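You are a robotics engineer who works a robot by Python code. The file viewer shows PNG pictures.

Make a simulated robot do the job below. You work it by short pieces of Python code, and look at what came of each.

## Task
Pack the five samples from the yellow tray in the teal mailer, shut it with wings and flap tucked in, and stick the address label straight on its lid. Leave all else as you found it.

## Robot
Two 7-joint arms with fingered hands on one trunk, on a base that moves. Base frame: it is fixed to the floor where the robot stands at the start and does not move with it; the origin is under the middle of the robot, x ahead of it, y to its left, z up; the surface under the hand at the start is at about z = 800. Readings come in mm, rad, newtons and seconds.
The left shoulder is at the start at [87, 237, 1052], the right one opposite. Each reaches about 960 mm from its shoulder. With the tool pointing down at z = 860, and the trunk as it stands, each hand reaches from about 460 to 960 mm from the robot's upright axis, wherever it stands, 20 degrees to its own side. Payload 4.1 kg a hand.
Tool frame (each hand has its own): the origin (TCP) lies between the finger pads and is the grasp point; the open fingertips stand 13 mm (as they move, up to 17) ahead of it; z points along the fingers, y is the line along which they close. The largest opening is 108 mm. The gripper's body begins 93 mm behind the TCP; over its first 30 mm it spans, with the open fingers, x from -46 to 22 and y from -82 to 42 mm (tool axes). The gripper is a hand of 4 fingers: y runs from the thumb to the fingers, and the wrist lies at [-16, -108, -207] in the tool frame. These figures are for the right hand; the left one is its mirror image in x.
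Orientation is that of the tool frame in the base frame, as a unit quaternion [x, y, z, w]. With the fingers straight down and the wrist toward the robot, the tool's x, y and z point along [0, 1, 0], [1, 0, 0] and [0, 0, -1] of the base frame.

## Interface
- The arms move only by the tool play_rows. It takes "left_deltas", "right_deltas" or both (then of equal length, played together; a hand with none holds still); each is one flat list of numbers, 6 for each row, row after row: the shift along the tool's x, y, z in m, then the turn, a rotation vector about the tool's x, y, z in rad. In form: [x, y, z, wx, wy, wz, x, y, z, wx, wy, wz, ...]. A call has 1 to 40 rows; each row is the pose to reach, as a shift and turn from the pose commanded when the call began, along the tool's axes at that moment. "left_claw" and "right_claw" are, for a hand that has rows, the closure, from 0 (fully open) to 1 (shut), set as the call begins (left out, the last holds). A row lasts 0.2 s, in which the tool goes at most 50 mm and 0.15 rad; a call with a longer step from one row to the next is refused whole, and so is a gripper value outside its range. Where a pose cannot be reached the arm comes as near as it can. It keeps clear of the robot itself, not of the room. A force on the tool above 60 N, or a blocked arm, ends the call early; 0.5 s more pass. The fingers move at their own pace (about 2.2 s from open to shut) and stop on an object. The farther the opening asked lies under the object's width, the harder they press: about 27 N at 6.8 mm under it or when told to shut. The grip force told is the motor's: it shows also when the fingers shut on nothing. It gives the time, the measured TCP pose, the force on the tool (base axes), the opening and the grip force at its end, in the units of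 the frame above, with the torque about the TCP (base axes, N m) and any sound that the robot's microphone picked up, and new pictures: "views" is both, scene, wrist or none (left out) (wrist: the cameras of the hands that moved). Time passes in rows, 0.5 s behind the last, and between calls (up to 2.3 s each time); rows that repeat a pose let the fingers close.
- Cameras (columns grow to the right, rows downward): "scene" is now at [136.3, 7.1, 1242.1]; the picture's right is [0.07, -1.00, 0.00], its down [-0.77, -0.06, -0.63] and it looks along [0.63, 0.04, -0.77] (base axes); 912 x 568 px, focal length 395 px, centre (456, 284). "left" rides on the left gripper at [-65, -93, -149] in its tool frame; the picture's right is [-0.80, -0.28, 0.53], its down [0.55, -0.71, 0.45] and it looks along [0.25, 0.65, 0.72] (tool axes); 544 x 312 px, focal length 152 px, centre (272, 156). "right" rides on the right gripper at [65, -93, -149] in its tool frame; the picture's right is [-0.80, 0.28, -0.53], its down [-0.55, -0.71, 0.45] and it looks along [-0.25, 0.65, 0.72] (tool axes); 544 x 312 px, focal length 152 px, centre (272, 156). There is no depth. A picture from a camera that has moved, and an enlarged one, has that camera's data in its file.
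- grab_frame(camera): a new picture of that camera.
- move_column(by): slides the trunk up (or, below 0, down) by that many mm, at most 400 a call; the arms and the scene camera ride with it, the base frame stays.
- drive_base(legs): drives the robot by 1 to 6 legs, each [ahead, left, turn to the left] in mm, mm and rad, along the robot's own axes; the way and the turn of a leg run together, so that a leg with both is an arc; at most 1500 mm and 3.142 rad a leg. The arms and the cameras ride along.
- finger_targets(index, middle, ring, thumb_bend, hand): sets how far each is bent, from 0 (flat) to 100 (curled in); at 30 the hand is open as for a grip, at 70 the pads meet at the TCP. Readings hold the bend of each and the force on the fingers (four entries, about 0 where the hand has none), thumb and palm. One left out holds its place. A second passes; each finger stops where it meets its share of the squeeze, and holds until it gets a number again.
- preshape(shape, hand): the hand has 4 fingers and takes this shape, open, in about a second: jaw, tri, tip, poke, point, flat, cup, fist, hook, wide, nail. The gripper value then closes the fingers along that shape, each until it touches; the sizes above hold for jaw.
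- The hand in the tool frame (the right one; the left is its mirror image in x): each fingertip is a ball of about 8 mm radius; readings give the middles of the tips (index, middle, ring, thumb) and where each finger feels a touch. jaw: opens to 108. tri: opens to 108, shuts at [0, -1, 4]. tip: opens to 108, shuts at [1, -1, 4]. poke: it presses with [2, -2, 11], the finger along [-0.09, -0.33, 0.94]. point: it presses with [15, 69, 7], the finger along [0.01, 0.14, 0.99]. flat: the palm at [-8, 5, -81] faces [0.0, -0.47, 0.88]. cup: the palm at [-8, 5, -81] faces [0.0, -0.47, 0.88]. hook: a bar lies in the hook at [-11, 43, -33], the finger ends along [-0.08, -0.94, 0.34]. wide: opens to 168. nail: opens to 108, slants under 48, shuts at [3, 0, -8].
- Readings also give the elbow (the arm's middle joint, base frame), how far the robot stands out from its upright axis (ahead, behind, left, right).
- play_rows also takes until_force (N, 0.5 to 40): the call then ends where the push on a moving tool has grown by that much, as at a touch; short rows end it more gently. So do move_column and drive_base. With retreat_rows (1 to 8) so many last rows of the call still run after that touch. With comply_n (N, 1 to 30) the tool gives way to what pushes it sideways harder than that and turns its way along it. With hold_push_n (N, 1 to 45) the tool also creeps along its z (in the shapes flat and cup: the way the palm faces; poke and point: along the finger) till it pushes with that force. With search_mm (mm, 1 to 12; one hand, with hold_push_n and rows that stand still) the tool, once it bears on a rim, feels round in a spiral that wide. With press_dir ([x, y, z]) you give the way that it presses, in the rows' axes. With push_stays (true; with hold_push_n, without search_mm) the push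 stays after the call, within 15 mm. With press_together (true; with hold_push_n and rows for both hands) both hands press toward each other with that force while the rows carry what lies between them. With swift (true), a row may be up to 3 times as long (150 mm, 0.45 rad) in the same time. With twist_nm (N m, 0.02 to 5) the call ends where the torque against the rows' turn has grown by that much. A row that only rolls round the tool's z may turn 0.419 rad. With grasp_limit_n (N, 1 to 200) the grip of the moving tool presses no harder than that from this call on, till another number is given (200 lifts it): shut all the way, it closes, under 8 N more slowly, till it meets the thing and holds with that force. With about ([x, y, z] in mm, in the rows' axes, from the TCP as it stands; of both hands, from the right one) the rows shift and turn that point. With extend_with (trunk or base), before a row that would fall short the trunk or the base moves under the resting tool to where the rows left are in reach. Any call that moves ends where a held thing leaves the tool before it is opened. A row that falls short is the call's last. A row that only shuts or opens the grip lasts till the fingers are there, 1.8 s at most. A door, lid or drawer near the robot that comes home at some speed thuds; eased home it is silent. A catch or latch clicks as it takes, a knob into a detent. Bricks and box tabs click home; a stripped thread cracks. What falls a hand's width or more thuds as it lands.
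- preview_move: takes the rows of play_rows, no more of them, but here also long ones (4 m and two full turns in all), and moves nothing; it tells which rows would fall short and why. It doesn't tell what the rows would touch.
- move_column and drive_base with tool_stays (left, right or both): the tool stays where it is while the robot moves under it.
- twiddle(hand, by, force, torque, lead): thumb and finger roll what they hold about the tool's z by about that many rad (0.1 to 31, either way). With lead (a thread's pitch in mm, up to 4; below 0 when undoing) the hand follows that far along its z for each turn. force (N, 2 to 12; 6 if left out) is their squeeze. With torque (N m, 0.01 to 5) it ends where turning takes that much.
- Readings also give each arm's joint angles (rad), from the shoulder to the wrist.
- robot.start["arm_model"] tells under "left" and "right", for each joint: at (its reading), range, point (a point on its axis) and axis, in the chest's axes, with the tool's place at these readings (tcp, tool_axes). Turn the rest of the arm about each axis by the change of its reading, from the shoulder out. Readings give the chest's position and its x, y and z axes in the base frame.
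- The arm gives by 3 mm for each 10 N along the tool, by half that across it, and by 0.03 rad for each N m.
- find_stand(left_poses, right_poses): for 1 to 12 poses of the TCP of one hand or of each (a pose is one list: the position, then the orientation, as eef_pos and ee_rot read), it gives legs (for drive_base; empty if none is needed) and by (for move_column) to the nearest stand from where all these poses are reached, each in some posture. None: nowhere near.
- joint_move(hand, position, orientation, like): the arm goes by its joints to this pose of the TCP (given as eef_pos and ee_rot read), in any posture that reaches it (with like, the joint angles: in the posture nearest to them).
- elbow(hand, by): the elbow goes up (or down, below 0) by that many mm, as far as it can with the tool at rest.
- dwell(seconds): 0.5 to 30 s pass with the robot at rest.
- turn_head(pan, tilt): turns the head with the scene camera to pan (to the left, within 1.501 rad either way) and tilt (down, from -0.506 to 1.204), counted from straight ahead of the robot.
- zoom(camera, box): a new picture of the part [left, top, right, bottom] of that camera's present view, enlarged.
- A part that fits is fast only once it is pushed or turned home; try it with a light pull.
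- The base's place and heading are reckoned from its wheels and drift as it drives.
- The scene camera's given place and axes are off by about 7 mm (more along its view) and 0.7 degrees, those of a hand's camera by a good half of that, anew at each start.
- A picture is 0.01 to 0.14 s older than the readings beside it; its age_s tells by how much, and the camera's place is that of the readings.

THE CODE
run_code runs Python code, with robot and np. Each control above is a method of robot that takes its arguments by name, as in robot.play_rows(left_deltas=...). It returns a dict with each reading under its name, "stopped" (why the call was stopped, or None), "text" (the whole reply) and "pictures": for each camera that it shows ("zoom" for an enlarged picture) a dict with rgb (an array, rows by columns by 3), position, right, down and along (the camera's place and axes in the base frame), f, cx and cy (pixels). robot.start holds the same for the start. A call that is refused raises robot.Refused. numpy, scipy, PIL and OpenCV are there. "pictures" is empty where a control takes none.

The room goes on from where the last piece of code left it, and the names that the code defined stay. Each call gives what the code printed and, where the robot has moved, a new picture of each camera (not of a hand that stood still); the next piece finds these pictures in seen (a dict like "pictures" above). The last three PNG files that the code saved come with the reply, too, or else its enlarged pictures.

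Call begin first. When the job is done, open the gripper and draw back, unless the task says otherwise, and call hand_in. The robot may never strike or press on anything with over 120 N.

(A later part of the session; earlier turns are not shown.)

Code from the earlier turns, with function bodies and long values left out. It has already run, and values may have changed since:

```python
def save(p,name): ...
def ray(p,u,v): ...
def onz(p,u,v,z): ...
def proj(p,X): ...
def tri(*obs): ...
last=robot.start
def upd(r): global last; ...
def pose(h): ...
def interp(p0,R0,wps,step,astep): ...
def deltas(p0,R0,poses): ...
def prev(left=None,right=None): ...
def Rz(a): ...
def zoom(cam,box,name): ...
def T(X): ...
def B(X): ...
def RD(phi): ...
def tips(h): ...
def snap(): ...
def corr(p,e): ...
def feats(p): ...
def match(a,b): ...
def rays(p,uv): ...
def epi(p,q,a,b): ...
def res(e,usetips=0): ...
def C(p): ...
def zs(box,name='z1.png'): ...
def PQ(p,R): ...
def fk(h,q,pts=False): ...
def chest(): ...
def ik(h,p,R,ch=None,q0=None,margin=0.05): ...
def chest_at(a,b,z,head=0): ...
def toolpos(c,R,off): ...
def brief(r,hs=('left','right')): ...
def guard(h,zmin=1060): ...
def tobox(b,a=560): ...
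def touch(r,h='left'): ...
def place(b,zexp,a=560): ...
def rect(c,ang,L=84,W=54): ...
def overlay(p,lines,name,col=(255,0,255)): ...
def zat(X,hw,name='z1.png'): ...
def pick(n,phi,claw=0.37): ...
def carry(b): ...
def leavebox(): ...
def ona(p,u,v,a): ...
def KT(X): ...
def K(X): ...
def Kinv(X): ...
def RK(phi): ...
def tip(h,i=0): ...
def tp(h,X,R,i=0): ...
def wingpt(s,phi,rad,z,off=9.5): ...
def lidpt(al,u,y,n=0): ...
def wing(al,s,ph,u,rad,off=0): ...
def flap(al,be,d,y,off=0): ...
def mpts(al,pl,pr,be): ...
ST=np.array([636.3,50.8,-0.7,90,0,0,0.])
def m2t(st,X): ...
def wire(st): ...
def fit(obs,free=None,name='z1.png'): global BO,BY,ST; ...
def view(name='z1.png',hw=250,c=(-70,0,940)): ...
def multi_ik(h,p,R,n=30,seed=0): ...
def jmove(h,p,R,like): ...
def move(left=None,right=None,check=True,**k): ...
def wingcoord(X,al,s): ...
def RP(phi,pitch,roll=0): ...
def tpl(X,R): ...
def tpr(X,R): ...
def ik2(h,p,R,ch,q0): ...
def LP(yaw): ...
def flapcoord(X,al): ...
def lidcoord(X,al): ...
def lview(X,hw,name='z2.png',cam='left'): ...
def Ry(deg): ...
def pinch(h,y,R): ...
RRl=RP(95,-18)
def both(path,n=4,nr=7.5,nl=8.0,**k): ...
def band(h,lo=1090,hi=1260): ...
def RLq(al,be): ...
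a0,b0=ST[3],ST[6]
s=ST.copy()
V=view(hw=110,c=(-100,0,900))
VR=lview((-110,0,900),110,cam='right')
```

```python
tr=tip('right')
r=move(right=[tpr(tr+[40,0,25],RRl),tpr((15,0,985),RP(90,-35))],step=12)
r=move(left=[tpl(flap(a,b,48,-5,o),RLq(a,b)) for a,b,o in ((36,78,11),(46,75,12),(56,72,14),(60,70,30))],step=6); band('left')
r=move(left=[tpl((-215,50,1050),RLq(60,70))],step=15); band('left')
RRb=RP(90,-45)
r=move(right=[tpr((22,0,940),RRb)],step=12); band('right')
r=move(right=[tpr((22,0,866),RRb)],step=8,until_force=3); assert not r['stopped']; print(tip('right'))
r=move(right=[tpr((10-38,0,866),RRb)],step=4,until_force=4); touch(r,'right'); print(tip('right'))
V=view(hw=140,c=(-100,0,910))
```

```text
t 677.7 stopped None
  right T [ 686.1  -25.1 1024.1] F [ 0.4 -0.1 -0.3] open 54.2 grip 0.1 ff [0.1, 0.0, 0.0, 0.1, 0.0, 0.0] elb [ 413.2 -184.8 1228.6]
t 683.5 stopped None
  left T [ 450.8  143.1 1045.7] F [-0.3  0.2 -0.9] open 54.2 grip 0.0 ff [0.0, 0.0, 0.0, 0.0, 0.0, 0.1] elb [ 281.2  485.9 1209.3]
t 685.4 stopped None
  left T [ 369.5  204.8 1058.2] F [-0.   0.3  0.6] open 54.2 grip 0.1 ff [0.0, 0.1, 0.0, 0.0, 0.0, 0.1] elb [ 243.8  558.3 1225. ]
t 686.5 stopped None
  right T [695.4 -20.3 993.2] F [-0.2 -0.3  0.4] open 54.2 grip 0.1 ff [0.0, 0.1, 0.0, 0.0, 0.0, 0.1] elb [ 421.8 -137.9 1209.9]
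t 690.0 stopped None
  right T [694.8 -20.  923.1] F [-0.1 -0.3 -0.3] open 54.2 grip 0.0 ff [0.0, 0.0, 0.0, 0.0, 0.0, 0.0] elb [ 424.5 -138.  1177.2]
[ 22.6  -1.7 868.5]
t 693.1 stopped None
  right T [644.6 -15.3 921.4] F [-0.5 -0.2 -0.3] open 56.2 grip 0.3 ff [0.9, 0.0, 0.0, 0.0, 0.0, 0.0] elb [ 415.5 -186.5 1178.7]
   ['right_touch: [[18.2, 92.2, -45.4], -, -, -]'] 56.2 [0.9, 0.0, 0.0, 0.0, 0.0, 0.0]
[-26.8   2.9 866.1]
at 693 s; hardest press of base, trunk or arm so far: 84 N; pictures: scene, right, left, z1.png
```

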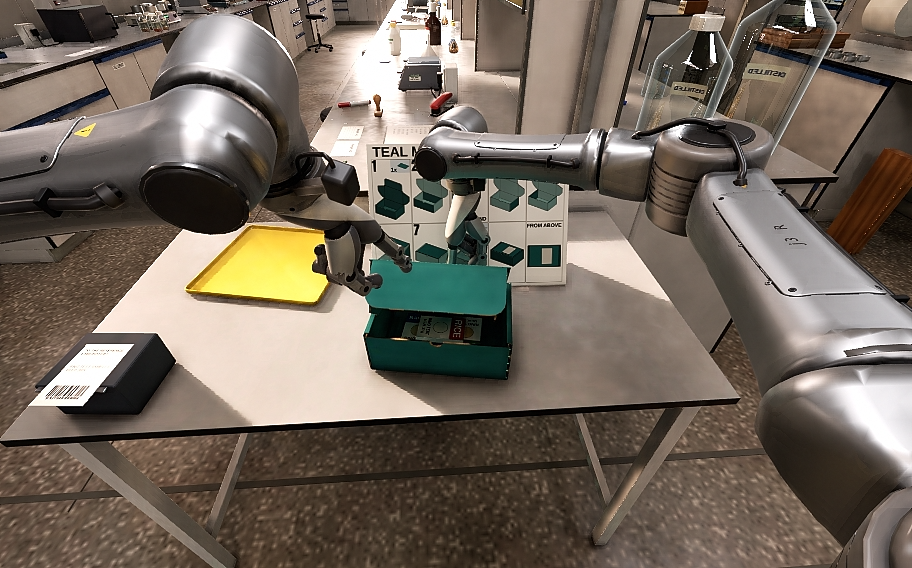

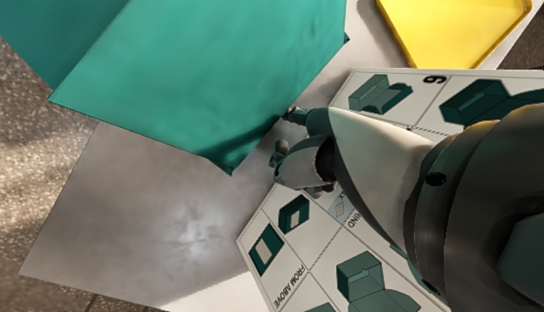

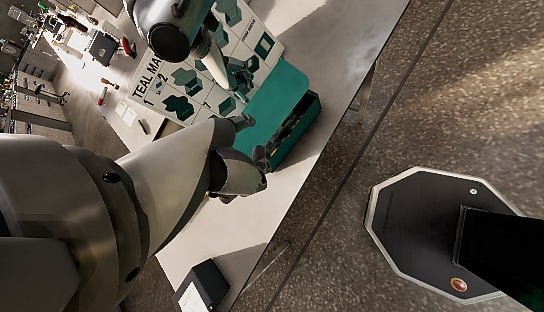

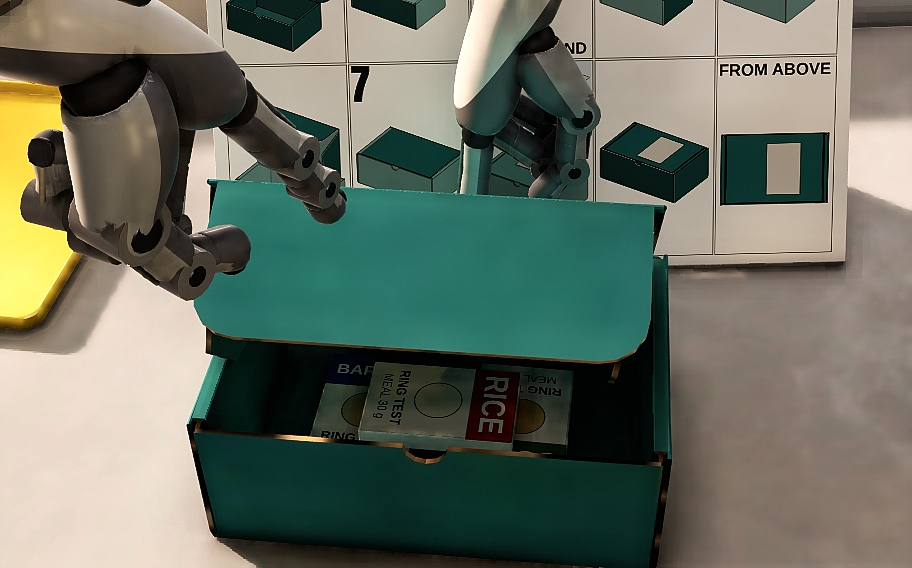

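```python
ST[0]-=38; ST[3]=48; ST[6]=74
fit([(V,dict(bFL=(214,536),tFL=(187,423),tFR=(672,458),nL=(403,448),nR=(446,451),lidL=(207,180),lidR=(666,206),fL=(243,340),fR=(608,362),tBR=(668,256)))],name='z1.png')
print(tip('right'),tip('left'),last['left_joint angles'])
```

```text
state a,b,yaw,lid,wL,wR,flap [627.6  78.   -9.7  48.8  86.4 102.   76.4] res [-0.4  1.8  0.3  2.3  1.1  1.4  1.1 -3.2  1.7 -3.2  1.7 -0.6 -0.3 -1.2 -2.5  0.5 -2.2  0.9 -0.1  1.5]
[ 12.1   4.8 866.1] [-178.9   34.8 1050.7] [1.585, 0.724, -1.052, 2.194, 1.534, -1.532, 1.051]
at 693 s; hardest press of base, trunk or arm so far: 84 N; pictures: z1.png
```

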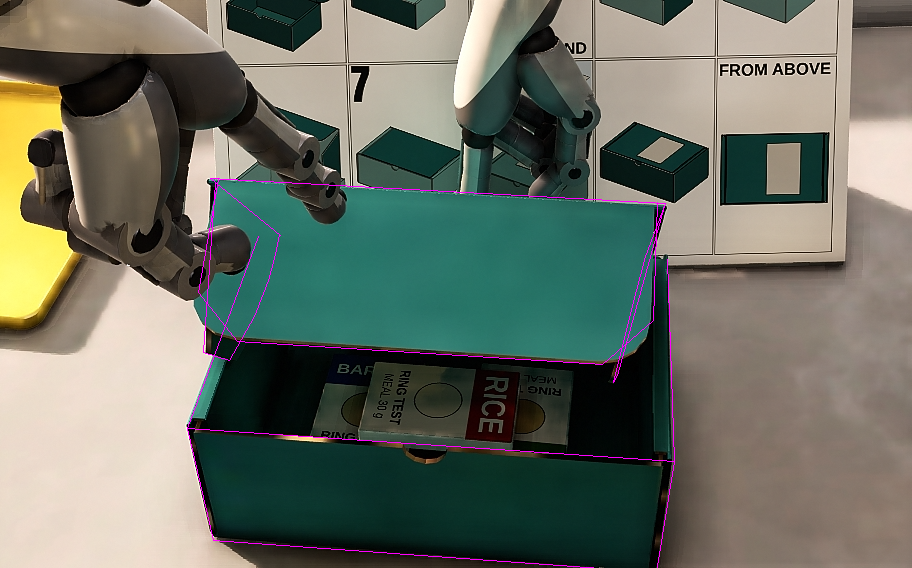

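```python
Y0=5; D=48
def RLq(al,be): return RP(-20,-15+20*np.clip((be-al-25)/55,0,1))
a0,b0=ST[3],ST[6]
r=move(left=[tpl(flap(a0,b0,D,Y0,40),RLq(a0,b0)),tpl(flap(a0,b0,D,Y0,13),RLq(a0,b0))],step=10); band('left'); print(flapcoord(tip('left'),a0))
def lone(path,nl=8.5):
    r=move(left=[tpl(flap(a,b,D,Y0,nl),RLq(a,b)) for a,b in path],step=3,astep=0.04,until_force=9,quiet=True)
    print(r['stopped'],'ff',r['left_finger forces'][0],r['right_finger forces'][0],'L',flapcoord(tip('left'),path[-1][0]),tip('left'),'R',tip('right'),'elb',r['left_elbow'][2]); touch(r,'left'); return r
r=lone([(a0,b0),(45,88),(41,100),(38,110)])
s=ST.copy(); s[3]=38; s[6]=110
V=view(hw=110,c=(-100,0,900)); overlay(V,wire(s),'z1.png')
VR=lview((-110,-60,900),150,cam='right')
```

```text
t 695.8 stopped None
  left T [395.9 171.4 989.9] F [-1.2  0.2  0.9] open 53.9 grip 0.0 ff [0.9, 0.0, 0.0, 0.0, 0.0, 0.0] elb [ 261.8  540.4 1172.9]
[49.5 71.8  5.5]
None ff 4.6 3.6 L [ 48.9 111.5   9.5] [-141.6    9.5  936.5] R [ 14.8   1.7 864.5] elb 1071.3
   ['left_touch: [[-5.6, 110.7, -25.6], -, -, -]'] 52.9 [4.6, 0.0, 0.1, 0.0, 0.0, 0.0]
at 704 s; hardest press of base, trunk or arm so far: 84 N; pictures: scene, right, left, z1.png, z2.png
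```

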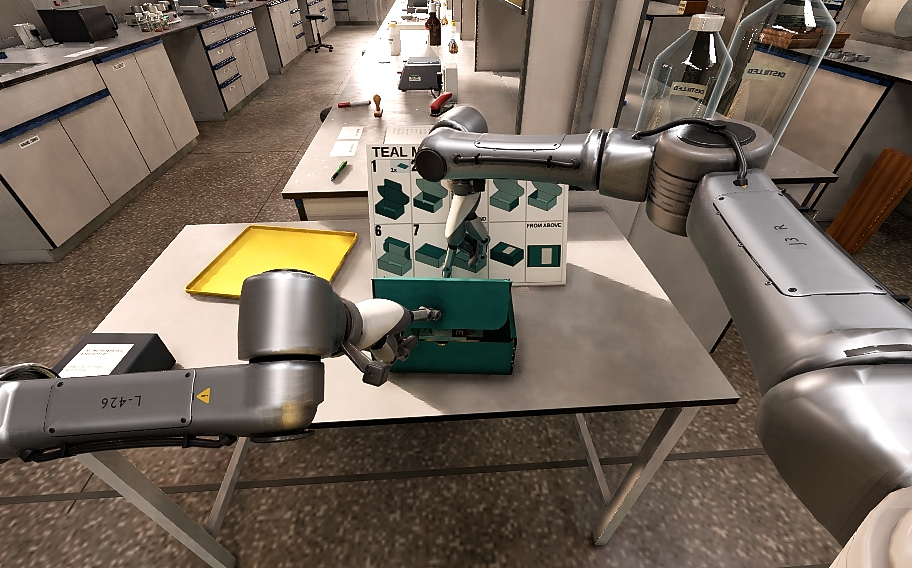

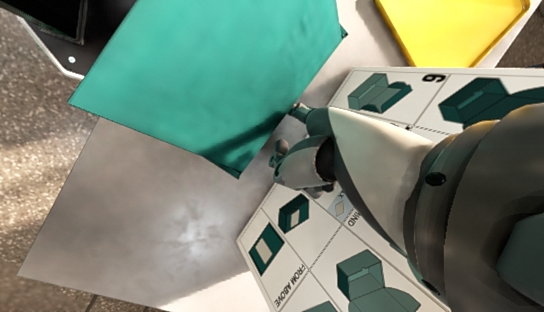

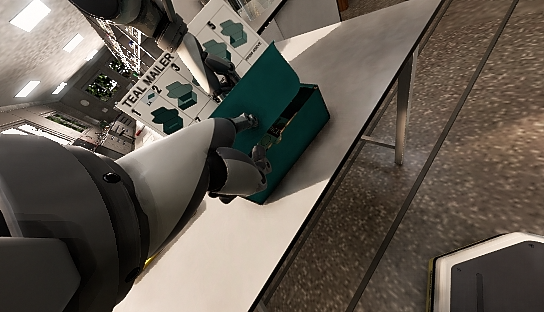

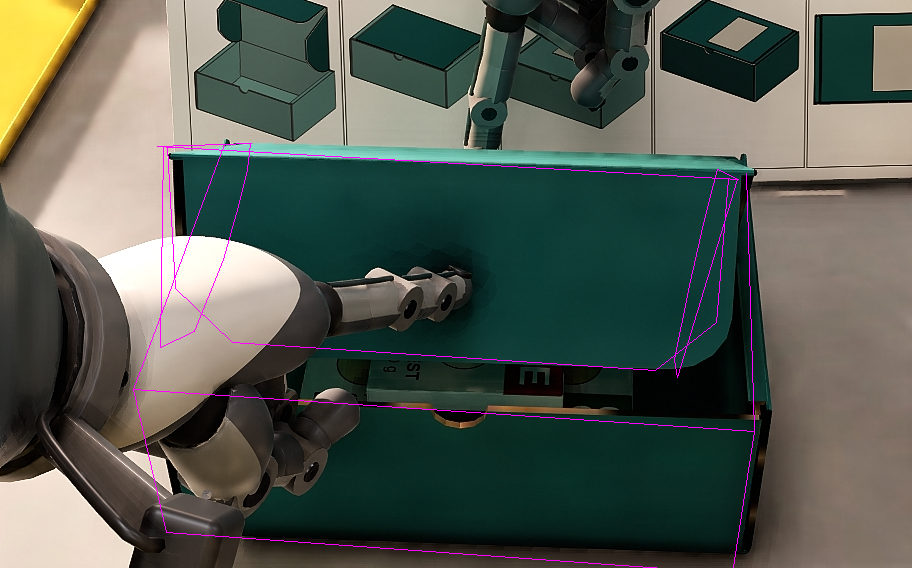

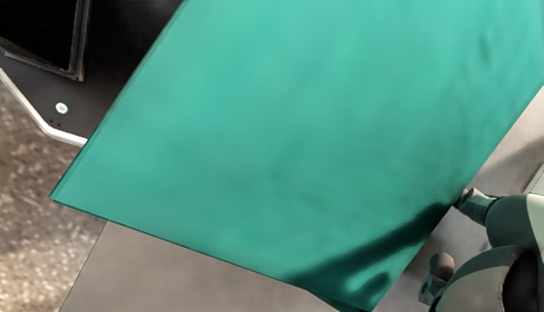

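```python
ST[3]=37; ST[6]=105
fit([(V,dict(bFR=(750,552),tFR=(772,413),nL=(434,410),nR=(487,413),lidL=(168,155),lidR=(756,171),fR=(668,370),tBR=(746,156)))],name='z1.png')
print(flapcoord(tip('left'),ST[3]),tip('left'),tip('right'),flap(ST[3],ST[6],80,0))
VL=lview((-150,-60,900),80); overlay(VL,wire(ST),'z2.png')
```

```text
state a,b,yaw,lid,wL,wR,flap [628.9  79.6  -6.2  37.7  86.4 102.  105.2] res [-0.1  2.   0.5  0.8 -0.9 -1.8  0.4 -2.4  0.2  1.1 -1.1 -0.7  2.3 -0.4 -1.5  2. ]
[ 48.3 111.1  16.3] [-142.    16.3  936.5] [ 13.7  -1.  864.5] [-149.7    0.   906.2]
at 704 s; hardest press of base, trunk or arm so far: 84 N; pictures: z1.png, z2.png
```

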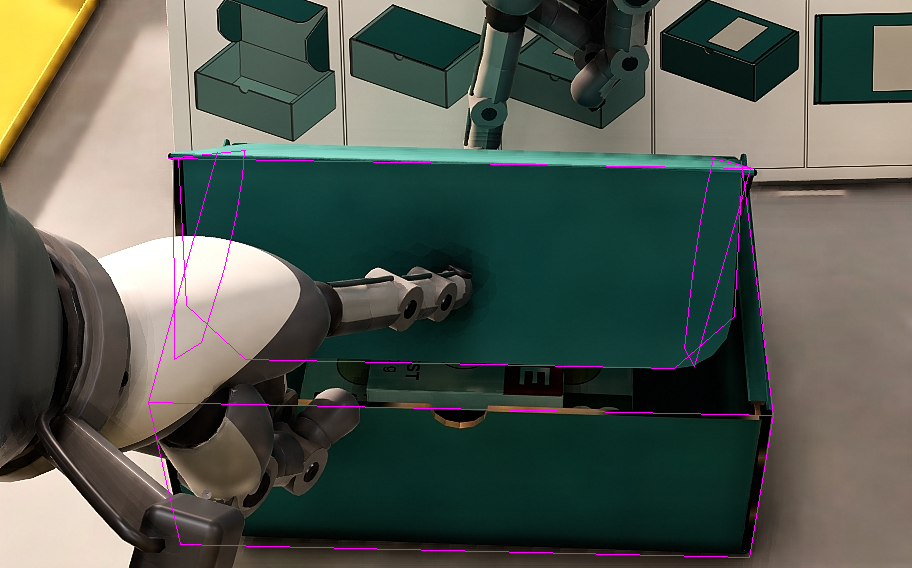

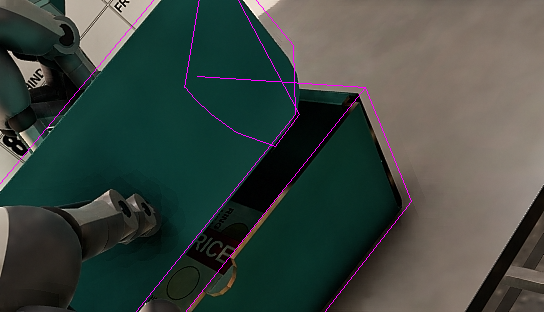

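```python
def nudge(h,d,R=None,step=2,**k):
    p,R0=pose(h); dd=K(d)-K((0,0,0))
    r=move(**{h:[(p+dd,R)]},step=step,quiet=True,**k)
    print(r['stopped'],'ff',r['left_finger forces'][0],r['right_finger forces'][0],'L',tip('left'),'R',tip('right'),'F',T(r[h+'_wrist_force']),'elb',r[h+'_elbow'][2]); return r
r=nudge('left',(5,0,-2),until_force=6)
r=nudge('left',(0.5,0,-6),until_force=6)
V=view(hw=110,c=(-100,0,900)); VL=lview((-150,-60,900),80)
```

```text
None ff 3.2 2.8 L [-141.8    4.   934.7] R [  7.5   2.1 865.2] F [-2.4  0.2  0.7] elb 1067.9
None ff 2.7 2.0 L [-135.9   12.1  930.7] R [ 14.5   3.8 864.8] F [-2.8 -0.2  1.4] elb 1065.5
at 707 s; hardest press of base, trunk or arm so far: 84 N; pictures: scene, left, z1.png, z2.png
```

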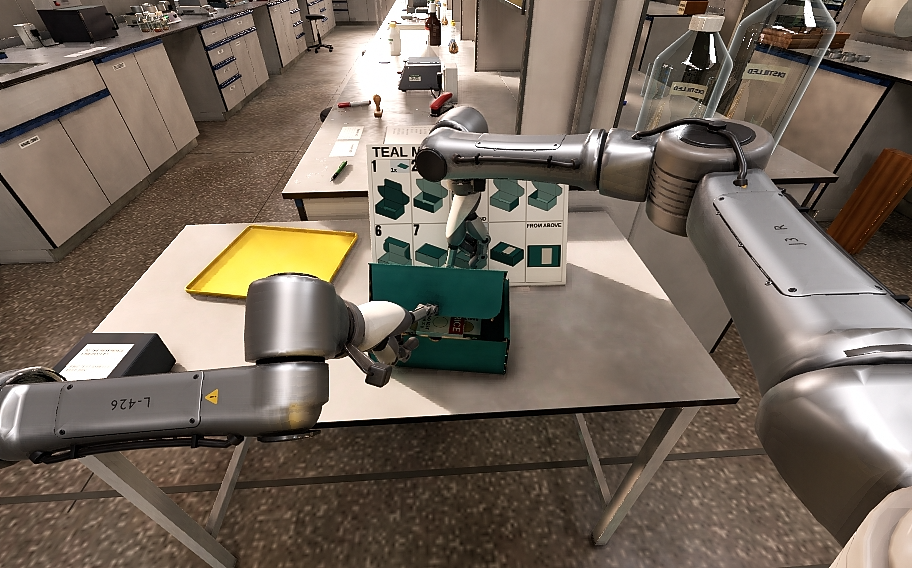

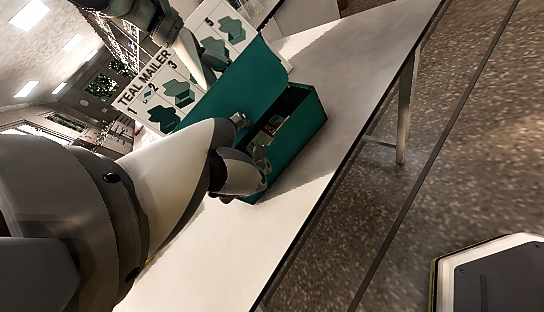

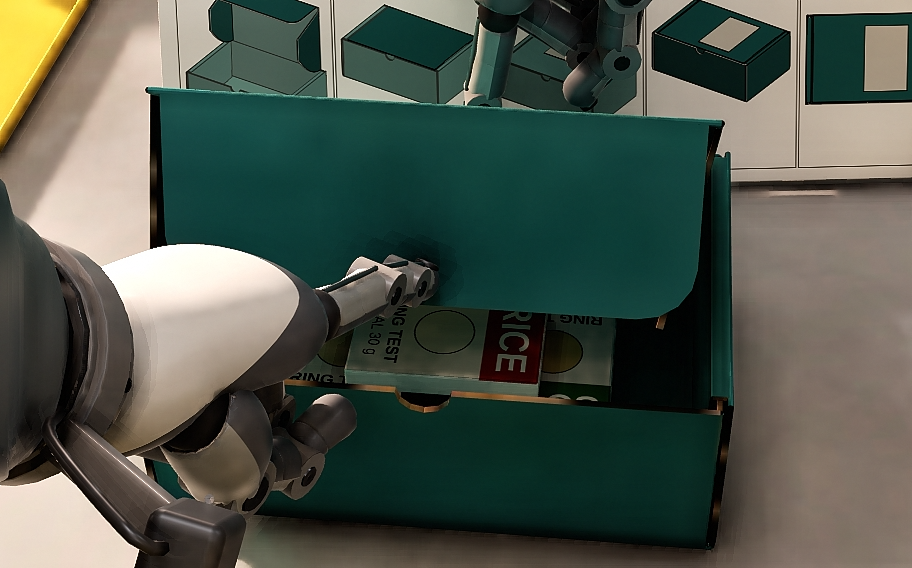

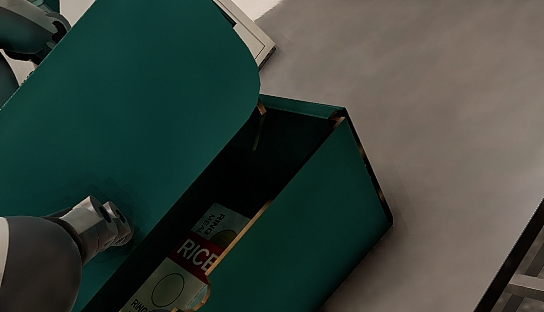

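```python
tl=tip('left'); Rn=pose('left')[1]
r=move(left=[tpl(tl+[-15,0,8],Rn),tpl(tl+[-40,0,35],Rn),tpl(tl+[-70,0,70],Rn)],step=5)
r=move(left=[(K((-230,120,1010)),RP(-20,10))],step=18); band('left')
r=upd(robot.preshape(shape='jaw',hand='left'))
r=move(left=[(None,None)],hold=7,left_claw=0.48); print(r['left_fingertips'])
V=view(hw=130,c=(-90,0,910))
```

```text
t 712.2 stopped None
  left T [343.1 177.1 968.9] F [ 0.2 -0.3  0.6] open 54.1 grip 0.0 ff [0.0, 0.1, 0.1, 0.1, 0.0, 0.0] elb [ 227.   588.6 1114.8]
t 714.4 stopped None
  left T [ 412.8  222.9 1010.4] F [ 0.4 -0.1 -0.5] open 54.1 grip 0.1 ff [0.0, 0.1, 0.0, 0.0, 0.0, 0.1] elb [ 197.1  621.6 1125.8]
t 718.1 stopped None
  left T [ 412.8  222.9 1010.4] F [-0.1 -0.3  0. ] open 56.1 grip 0.1 ff [0.0, 0.1, 0.0, 0.0, 0.0, 0.0] elb [ 197.1  621.6 1125.8]
[[-8.1, 35.8, 4.1], [9.7, 36.0, 3.9], [27.7, 35.8, 0.0], [3.7, -35.7, 2.6]]
at 718 s; hardest press of base, trunk or arm so far: 84 N; pictures: scene, right, left, z1.png
```

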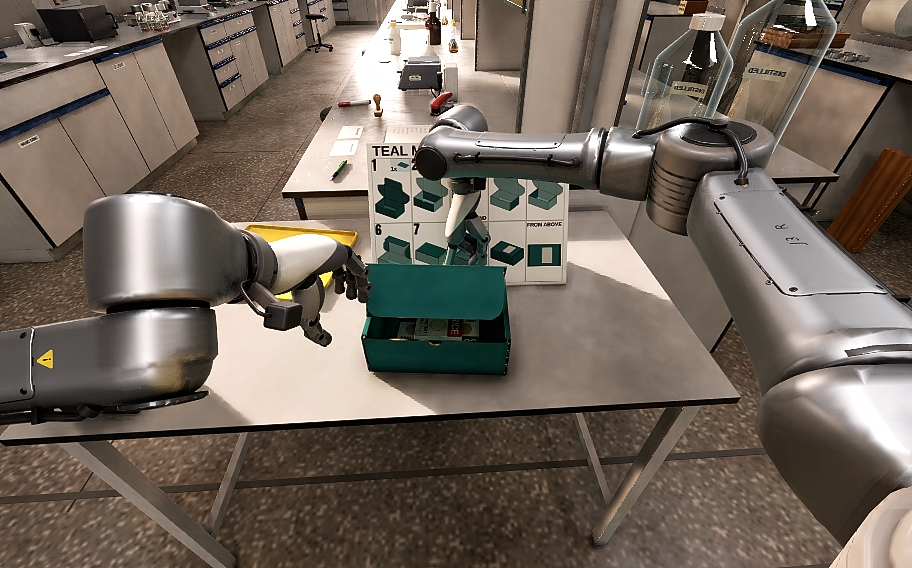

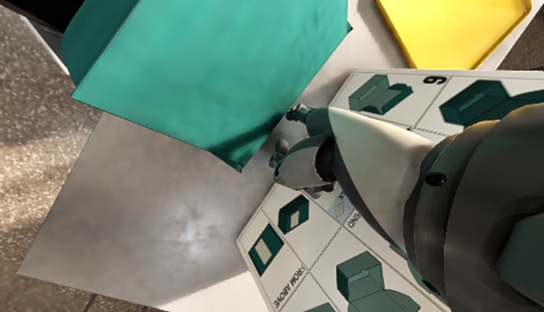

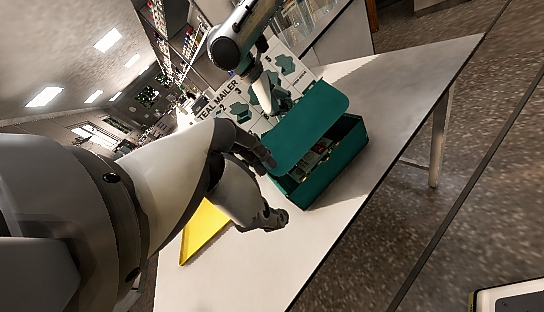

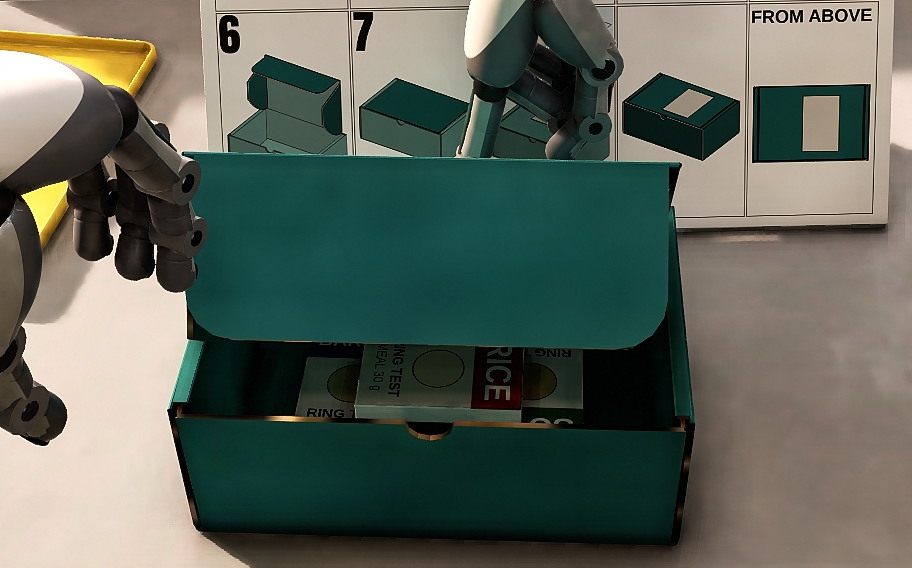

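```python
ST[3]=47; ST[6]=82
fit([(V,dict(bFL=(197,529),bFR=(678,545),tFL=(168,409),tFR=(695,423),nL=(405,421),nR=(453,423),lidL=(182,152),lidR=(682,164),fL=(228,341),fR=(617,349),tBR=(674,208)))],name=None)
print(tip('right'))
THB=np.array([3.7,-35.7,2.6]); FIN=np.array([0,35.9,4.0])
def Vpose(al,be,d=48,y=0,off=9.5,offl=9.5,lift=0):
    t=flap(al,be,d,y,off); tl=lidcoord(t,al); L=np.linalg.norm((FIN-THB)[1:])
    u=tl[0]-np.sqrt(L**2-(offl-tl[2])**2); f=lidpt(al,u,y,offl)
    pitch=np.degrees(np.arctan2(f[2]-t[2],f[0]-t[0]))+1.1
    R=RP(0,pitch); return (K(t)-R.apply(THB)-R.apply([0,0,lift]),R),u,pitch
for ab in [(ST[3],ST[6]),(42,97),(39,110),(33,113),(26,113)]:
    (p,R),u,pt=Vpose(*ab); print(ab,Kinv(p),round(u),round(pt))
w=[Vpose(ST[3],ST[6],lift=60)[0]]+[Vpose(*ab)[0] for ab in [(ST[3],ST[6]),(42,97),(39,110),(33,113),(26,113)]]
prev(left=w)
```

```text
state a,b,yaw,lid,wL,wR,flap [630.2  89.1  -6.6  46.2  86.4 102.   84.9] res [-0.6  1.5 -0.4  0.7 -0.4  1.1  0.2  1.1  0.3 -2.3  0.3 -2.6  1.   0.9 -1.4  0.4  0.7 -1.   0.2 -0.2 -0.1  1.4]
[  8.1 -11.8 864.6]
(np.float64(46.18536959532599), np.float64(84.89772307000717)) [-112.5   -3.7  980.9] 120 7
(42, 97) [-113.1   -3.7  965.8] 113 14
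(39, 110) [-108.    -3.7  952.8] 101 16
(33, 113) [-111.6   -3.7  939.8] 98 21
(26, 113) [-117.1   -3.7  925.8] 98 28
every row is in reach
left fingertips at the last pose, as now bent (base frame): [[545.0, -104.0, 939.0], [553.0, -88.0, 940.0], [559.0, -71.0, 943.0], [492.0, -66.0, 906.0]]
at 718 s; hardest press of base, trunk or arm so far: 84 N; pictures: scene
```

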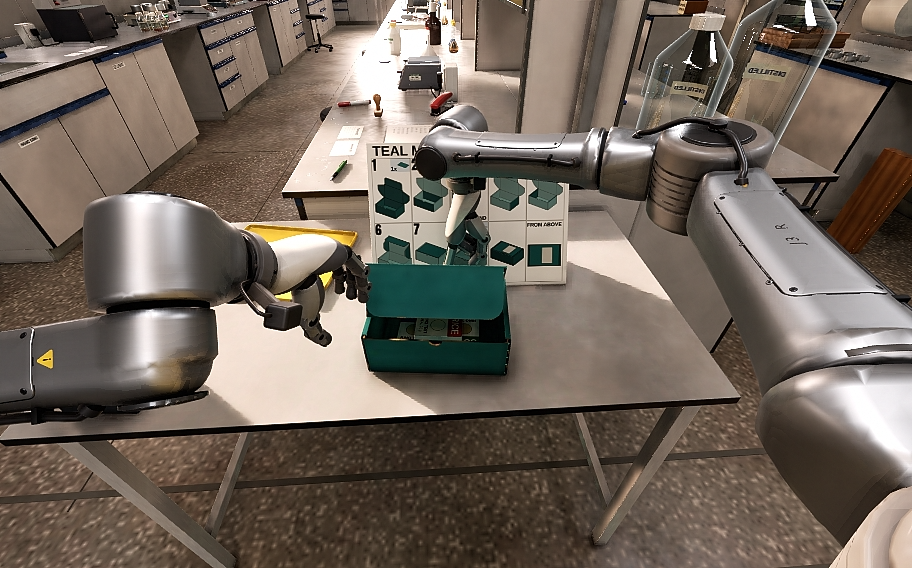

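```python
Y0=-8; a0,b0=ST[3],ST[6]
p,R=Vpose(a0,b0,y=Y0,lift=55)[0]
r=move(left=[(K((-200,80,1045)),R),(p,R)],step=18); band('left')
r=move(left=[Vpose(a0,b0,y=Y0,lift=8)[0]],step=6,until_force=4); band('left',1070)
def vgo(path,**k):
    r=move(left=[Vpose(a,b,y=Y0,**k)[0] for a,b in path],step=2.5,astep=0.03,until_force=10,quiet=True)
    print(r['stopped'],'ff',r['left_finger forces'],r['right_finger forces'][0],'thumb',tip('left',3),'idx',tip('left',0),'R',tip('right'),'elb',r['left_elbow'][2],'F',T(r['left_wrist_force'])); return r
r=vgo([(a0,b0),(42,98),(39,112)])
s=ST.copy(); s[3]=39; s[6]=111
V=view(hw=110,c=(-100,0,900)); overlay(V,wire(s),'z1.png'); VL=lview((-150,-60,900),90)
```

```text
t 720.9 stopped None
  left T [ 513.6   91.9 1037.2] F [-1.1  0.9 -1. ] open 56.1 grip 0.0 ff [0.0, 0.0, 0.1, 0.0, 0.0, 0.0] elb [ 297.1  450.1 1168.1]
t 723.8 stopped None
  left T [514.5  89.9 987.8] F [ 1.1 -0.9 -0.2] open 56.1 grip 0.1 ff [0.0, 0.0, 0.0, 0.0, 0.0, 0.0] elb [ 296.3  448.9 1132.1]
None ff [0.0, 0.0, 0.0, 0.1, 2.6, 0.1] 1.4 thumb [-140.5   -8.5  939.5] idx [-69.7 -20.2 958.2] R [ 10.  -11.4 863.8] elb 1094.0 F [-2.1  1.1  0.8]
at 728 s; hardest press of base, trunk or arm so far: 84 N; pictures: scene, left, z1.png, z2.png
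```

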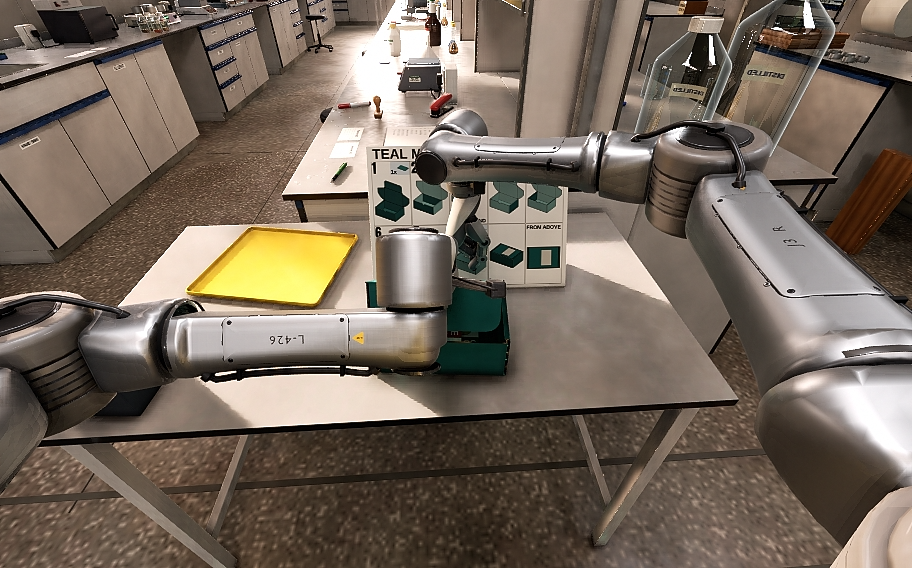

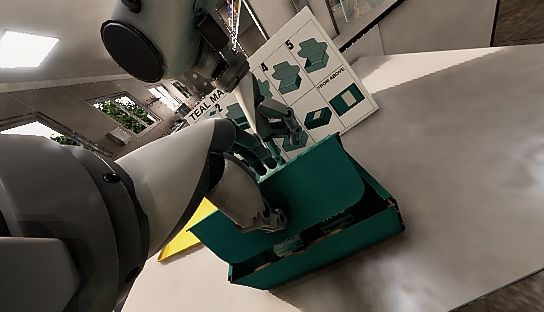

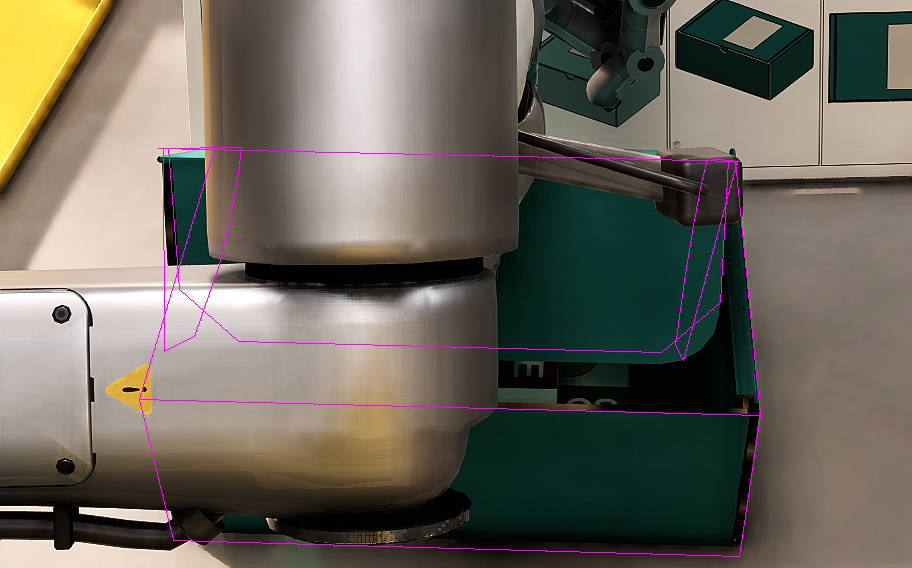

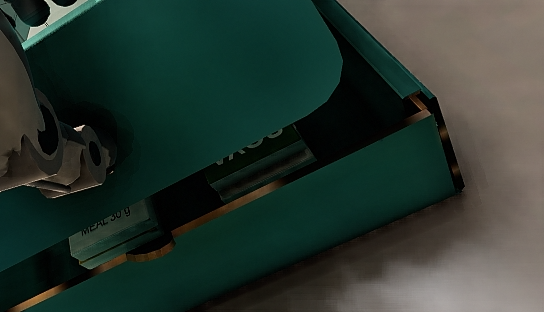

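```python
ST[3]=38; ST[6]=107
fit([(V,dict(bFR=(738,548),tFR=(758,412),lidL=(158,157),fR=(655,363),tBR=(733,150))),(VL,dict(tFR=(437,98),bFR=(461,190),fR=(300,120),nR=(171,231),nL=(126,254)))],name='z1.png')
overlay(VL,wire(ST),'z2.png')
print(flapcoord(tip('left',3),ST[3]),flap(ST[3],ST[6],80,0))
```

```text
state a,b,yaw,lid,wL,wR,flap [633.2  96.9  -4.7  37.3  86.4 102.  105.8] res [-2.2 -1.1 -2.1 -2.9 -3.9  1.9 -0.6 -0.7 -5.3  1.  -2.9 -3.4  6.4  4.5  9.4 -7.  -6.8  0.4 -7.4  1.1]
[ 45.  108.8 -11.9] [-149.     0.   904.6]
at 728 s; hardest press of base, trunk or arm so far: 84 N; pictures: z1.png, z2.png
```

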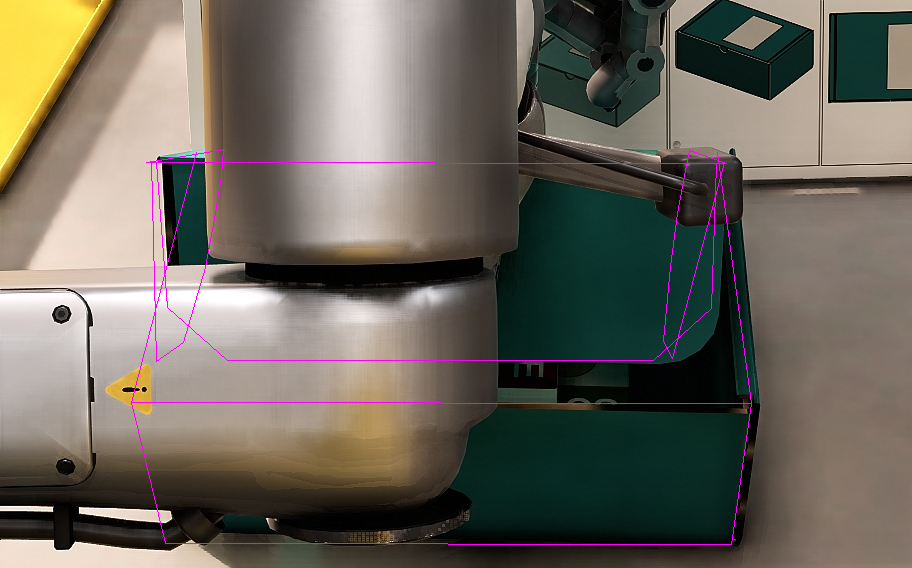

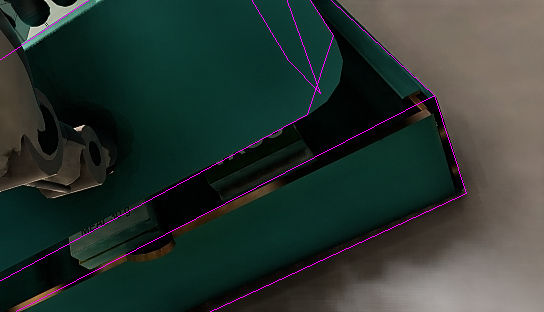

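```python
ST[:3]=[630.2,89.1,-6.6]; BO=np.array([630.2,89.1,0]); BY=-6.6
r=vgo([(38,118)]); r=vgo([(33,119)])
V=view(hw=110,c=(-100,0,900)); VL=lview((-150,-60,890),90)
```

```text
None ff [0.1, 0.1, 0.0, 0.0, 3.2, 0.0] 2.1 thumb [-138.9   -8.3  934.8] idx [-67.8 -20.2 952.2] R [ 10.8 -12.2 862.1] elb 1093.3 F [-3.2  0.4  2.8]
None ff [0.0, 0.0, 0.1, 0.0, 4.1, 0.0] 3.7 thumb [-140.    -7.4  921.9] idx [-72.  -19.7 945.1] R [ 11.8 -15.3 863.2] elb 1081.1 F [-4.2  0.4  2.7]
at 730 s; hardest press of base, trunk or arm so far: 84 N; pictures: scene, left, z1.png, z2.png
```

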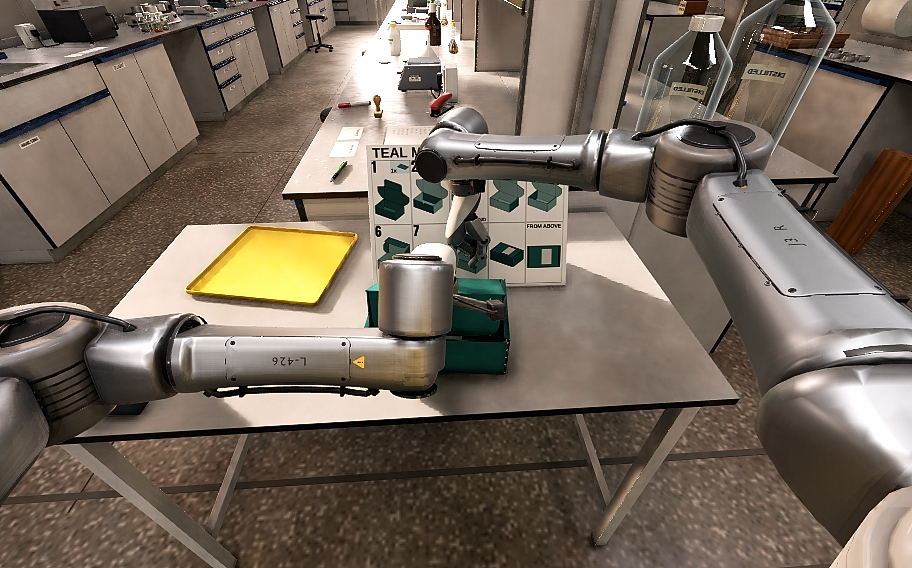

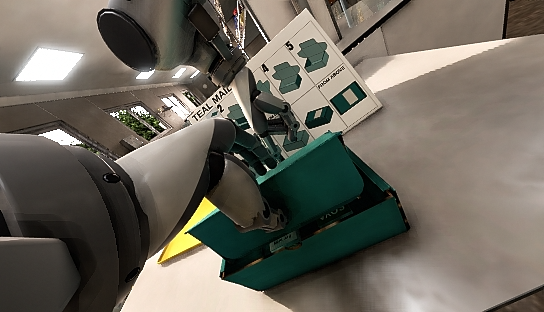

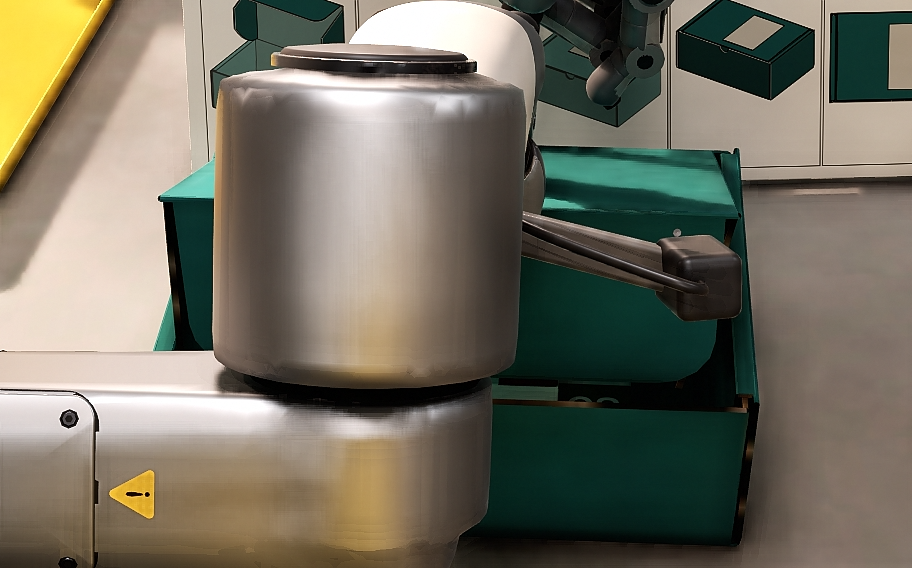

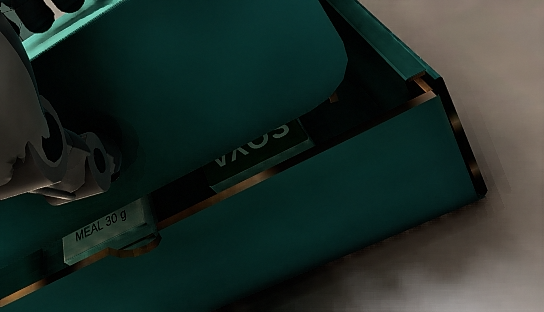

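```python
r=vgo([(29,117),(25,112)])
V=view(hw=110,c=(-100,0,900)); VL=lview((-150,-60,890),90)
```

```text
None ff [0.1, 0.0, 0.0, 0.0, 1.7, 0.1] 1.4 thumb [-147.1   -6.5  905. ] idx [-84.8 -17.4 939. ] R [ 11.7  -8.9 862.9] elb 1046.4 F [-3.  -0.1  1.8]
at 732 s; hardest press of base, trunk or arm so far: 84 N; pictures: scene, right, left, z1.png, z2.png
```

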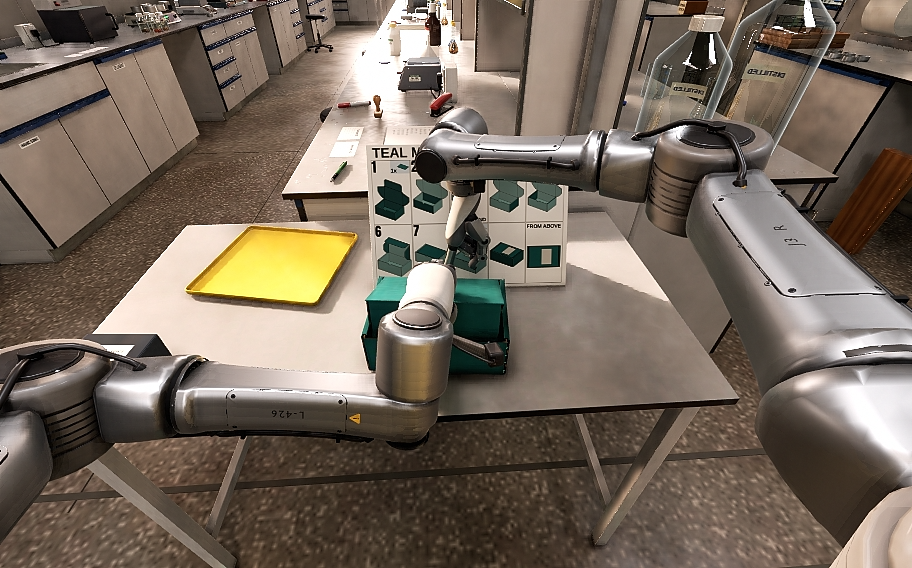

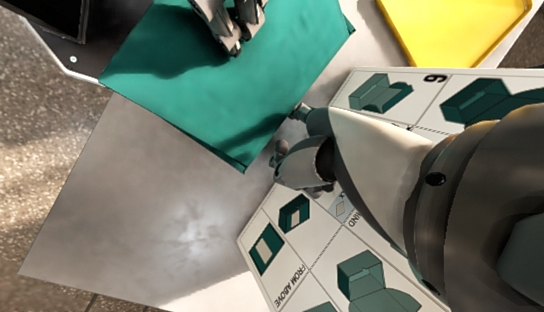

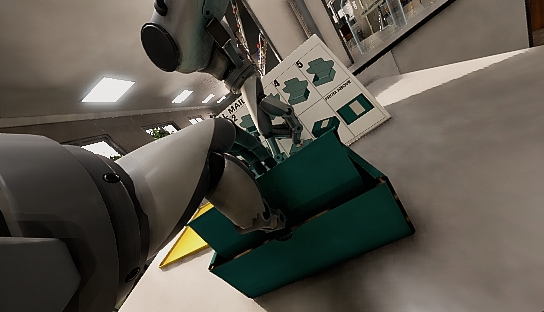

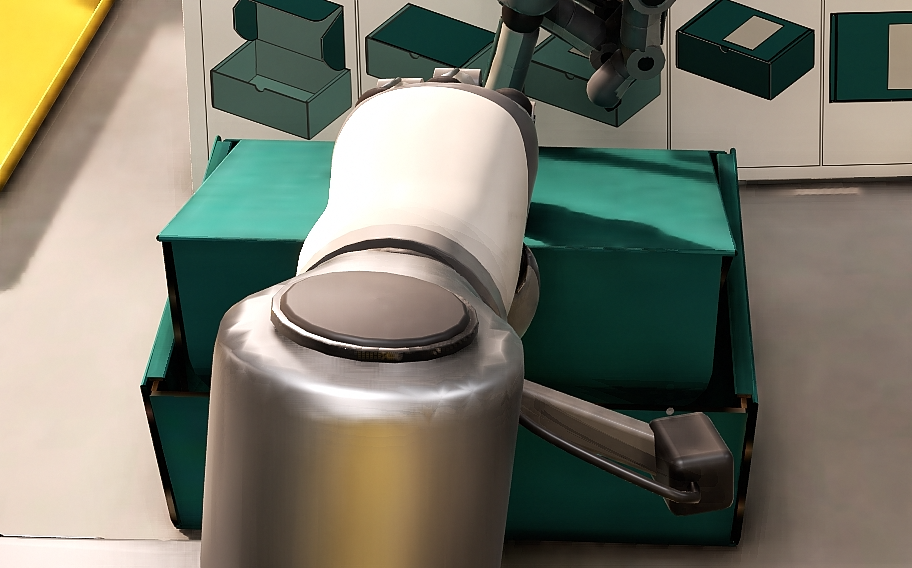

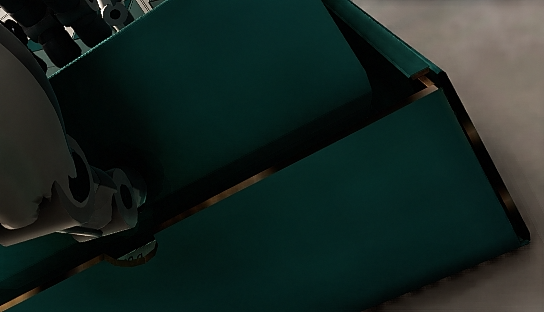

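```python
def lstat(r): print(r['stopped'],'ff',r['left_finger forces'],r['right_finger forces'][0],'thumb',tip('left',3),'idx',tip('left',0),'elb',r['left_elbow'][2],'F',T(r['left_wrist_force']))
p,R=pose('left'); ex=K((1,0,0))-K((0,0,0))
r=move(left=[(p-ex*26+[0,0,-1],R)],step=3,until_force=10,quiet=True); lstat(r)
band('left',1080)
p,R=pose('left')
r=move(left=[(p+[0,0,-20],R)],step=2.5,until_force=10,quiet=True); lstat(r)
V=view(hw=110,c=(-100,0,900)); VL=lview((-150,-60,890),110)
```

```text
None ff [0.6, 1.4, 0.0, 0.1, 0.0, 0.0] 0.1 thumb [-173.5   -6.6  900.4] idx [-111.   -20.   936.1] elb 1043.2 F [0.5 0.3 1.6]
elbow left 1043.2 -> [ 297.9  452.3 1171.7]
stopped in row 5 (left hand): the force on the tool changed by as much as was asked; the commanded pose now lies on the row's line, as far along as the tool got ff [0.0, 0.3, 0.0, 0.1, 1.4, 0.1] 0.1 thumb [-171.8   -8.4  899.7] idx [-109.7  -19.6  934.4] elb 1164.6 F [ 0.  -0.3  1.3]
at 737 s; hardest press of base, trunk or arm so far: 84 N; pictures: scene, left, z1.png, z2.png
```

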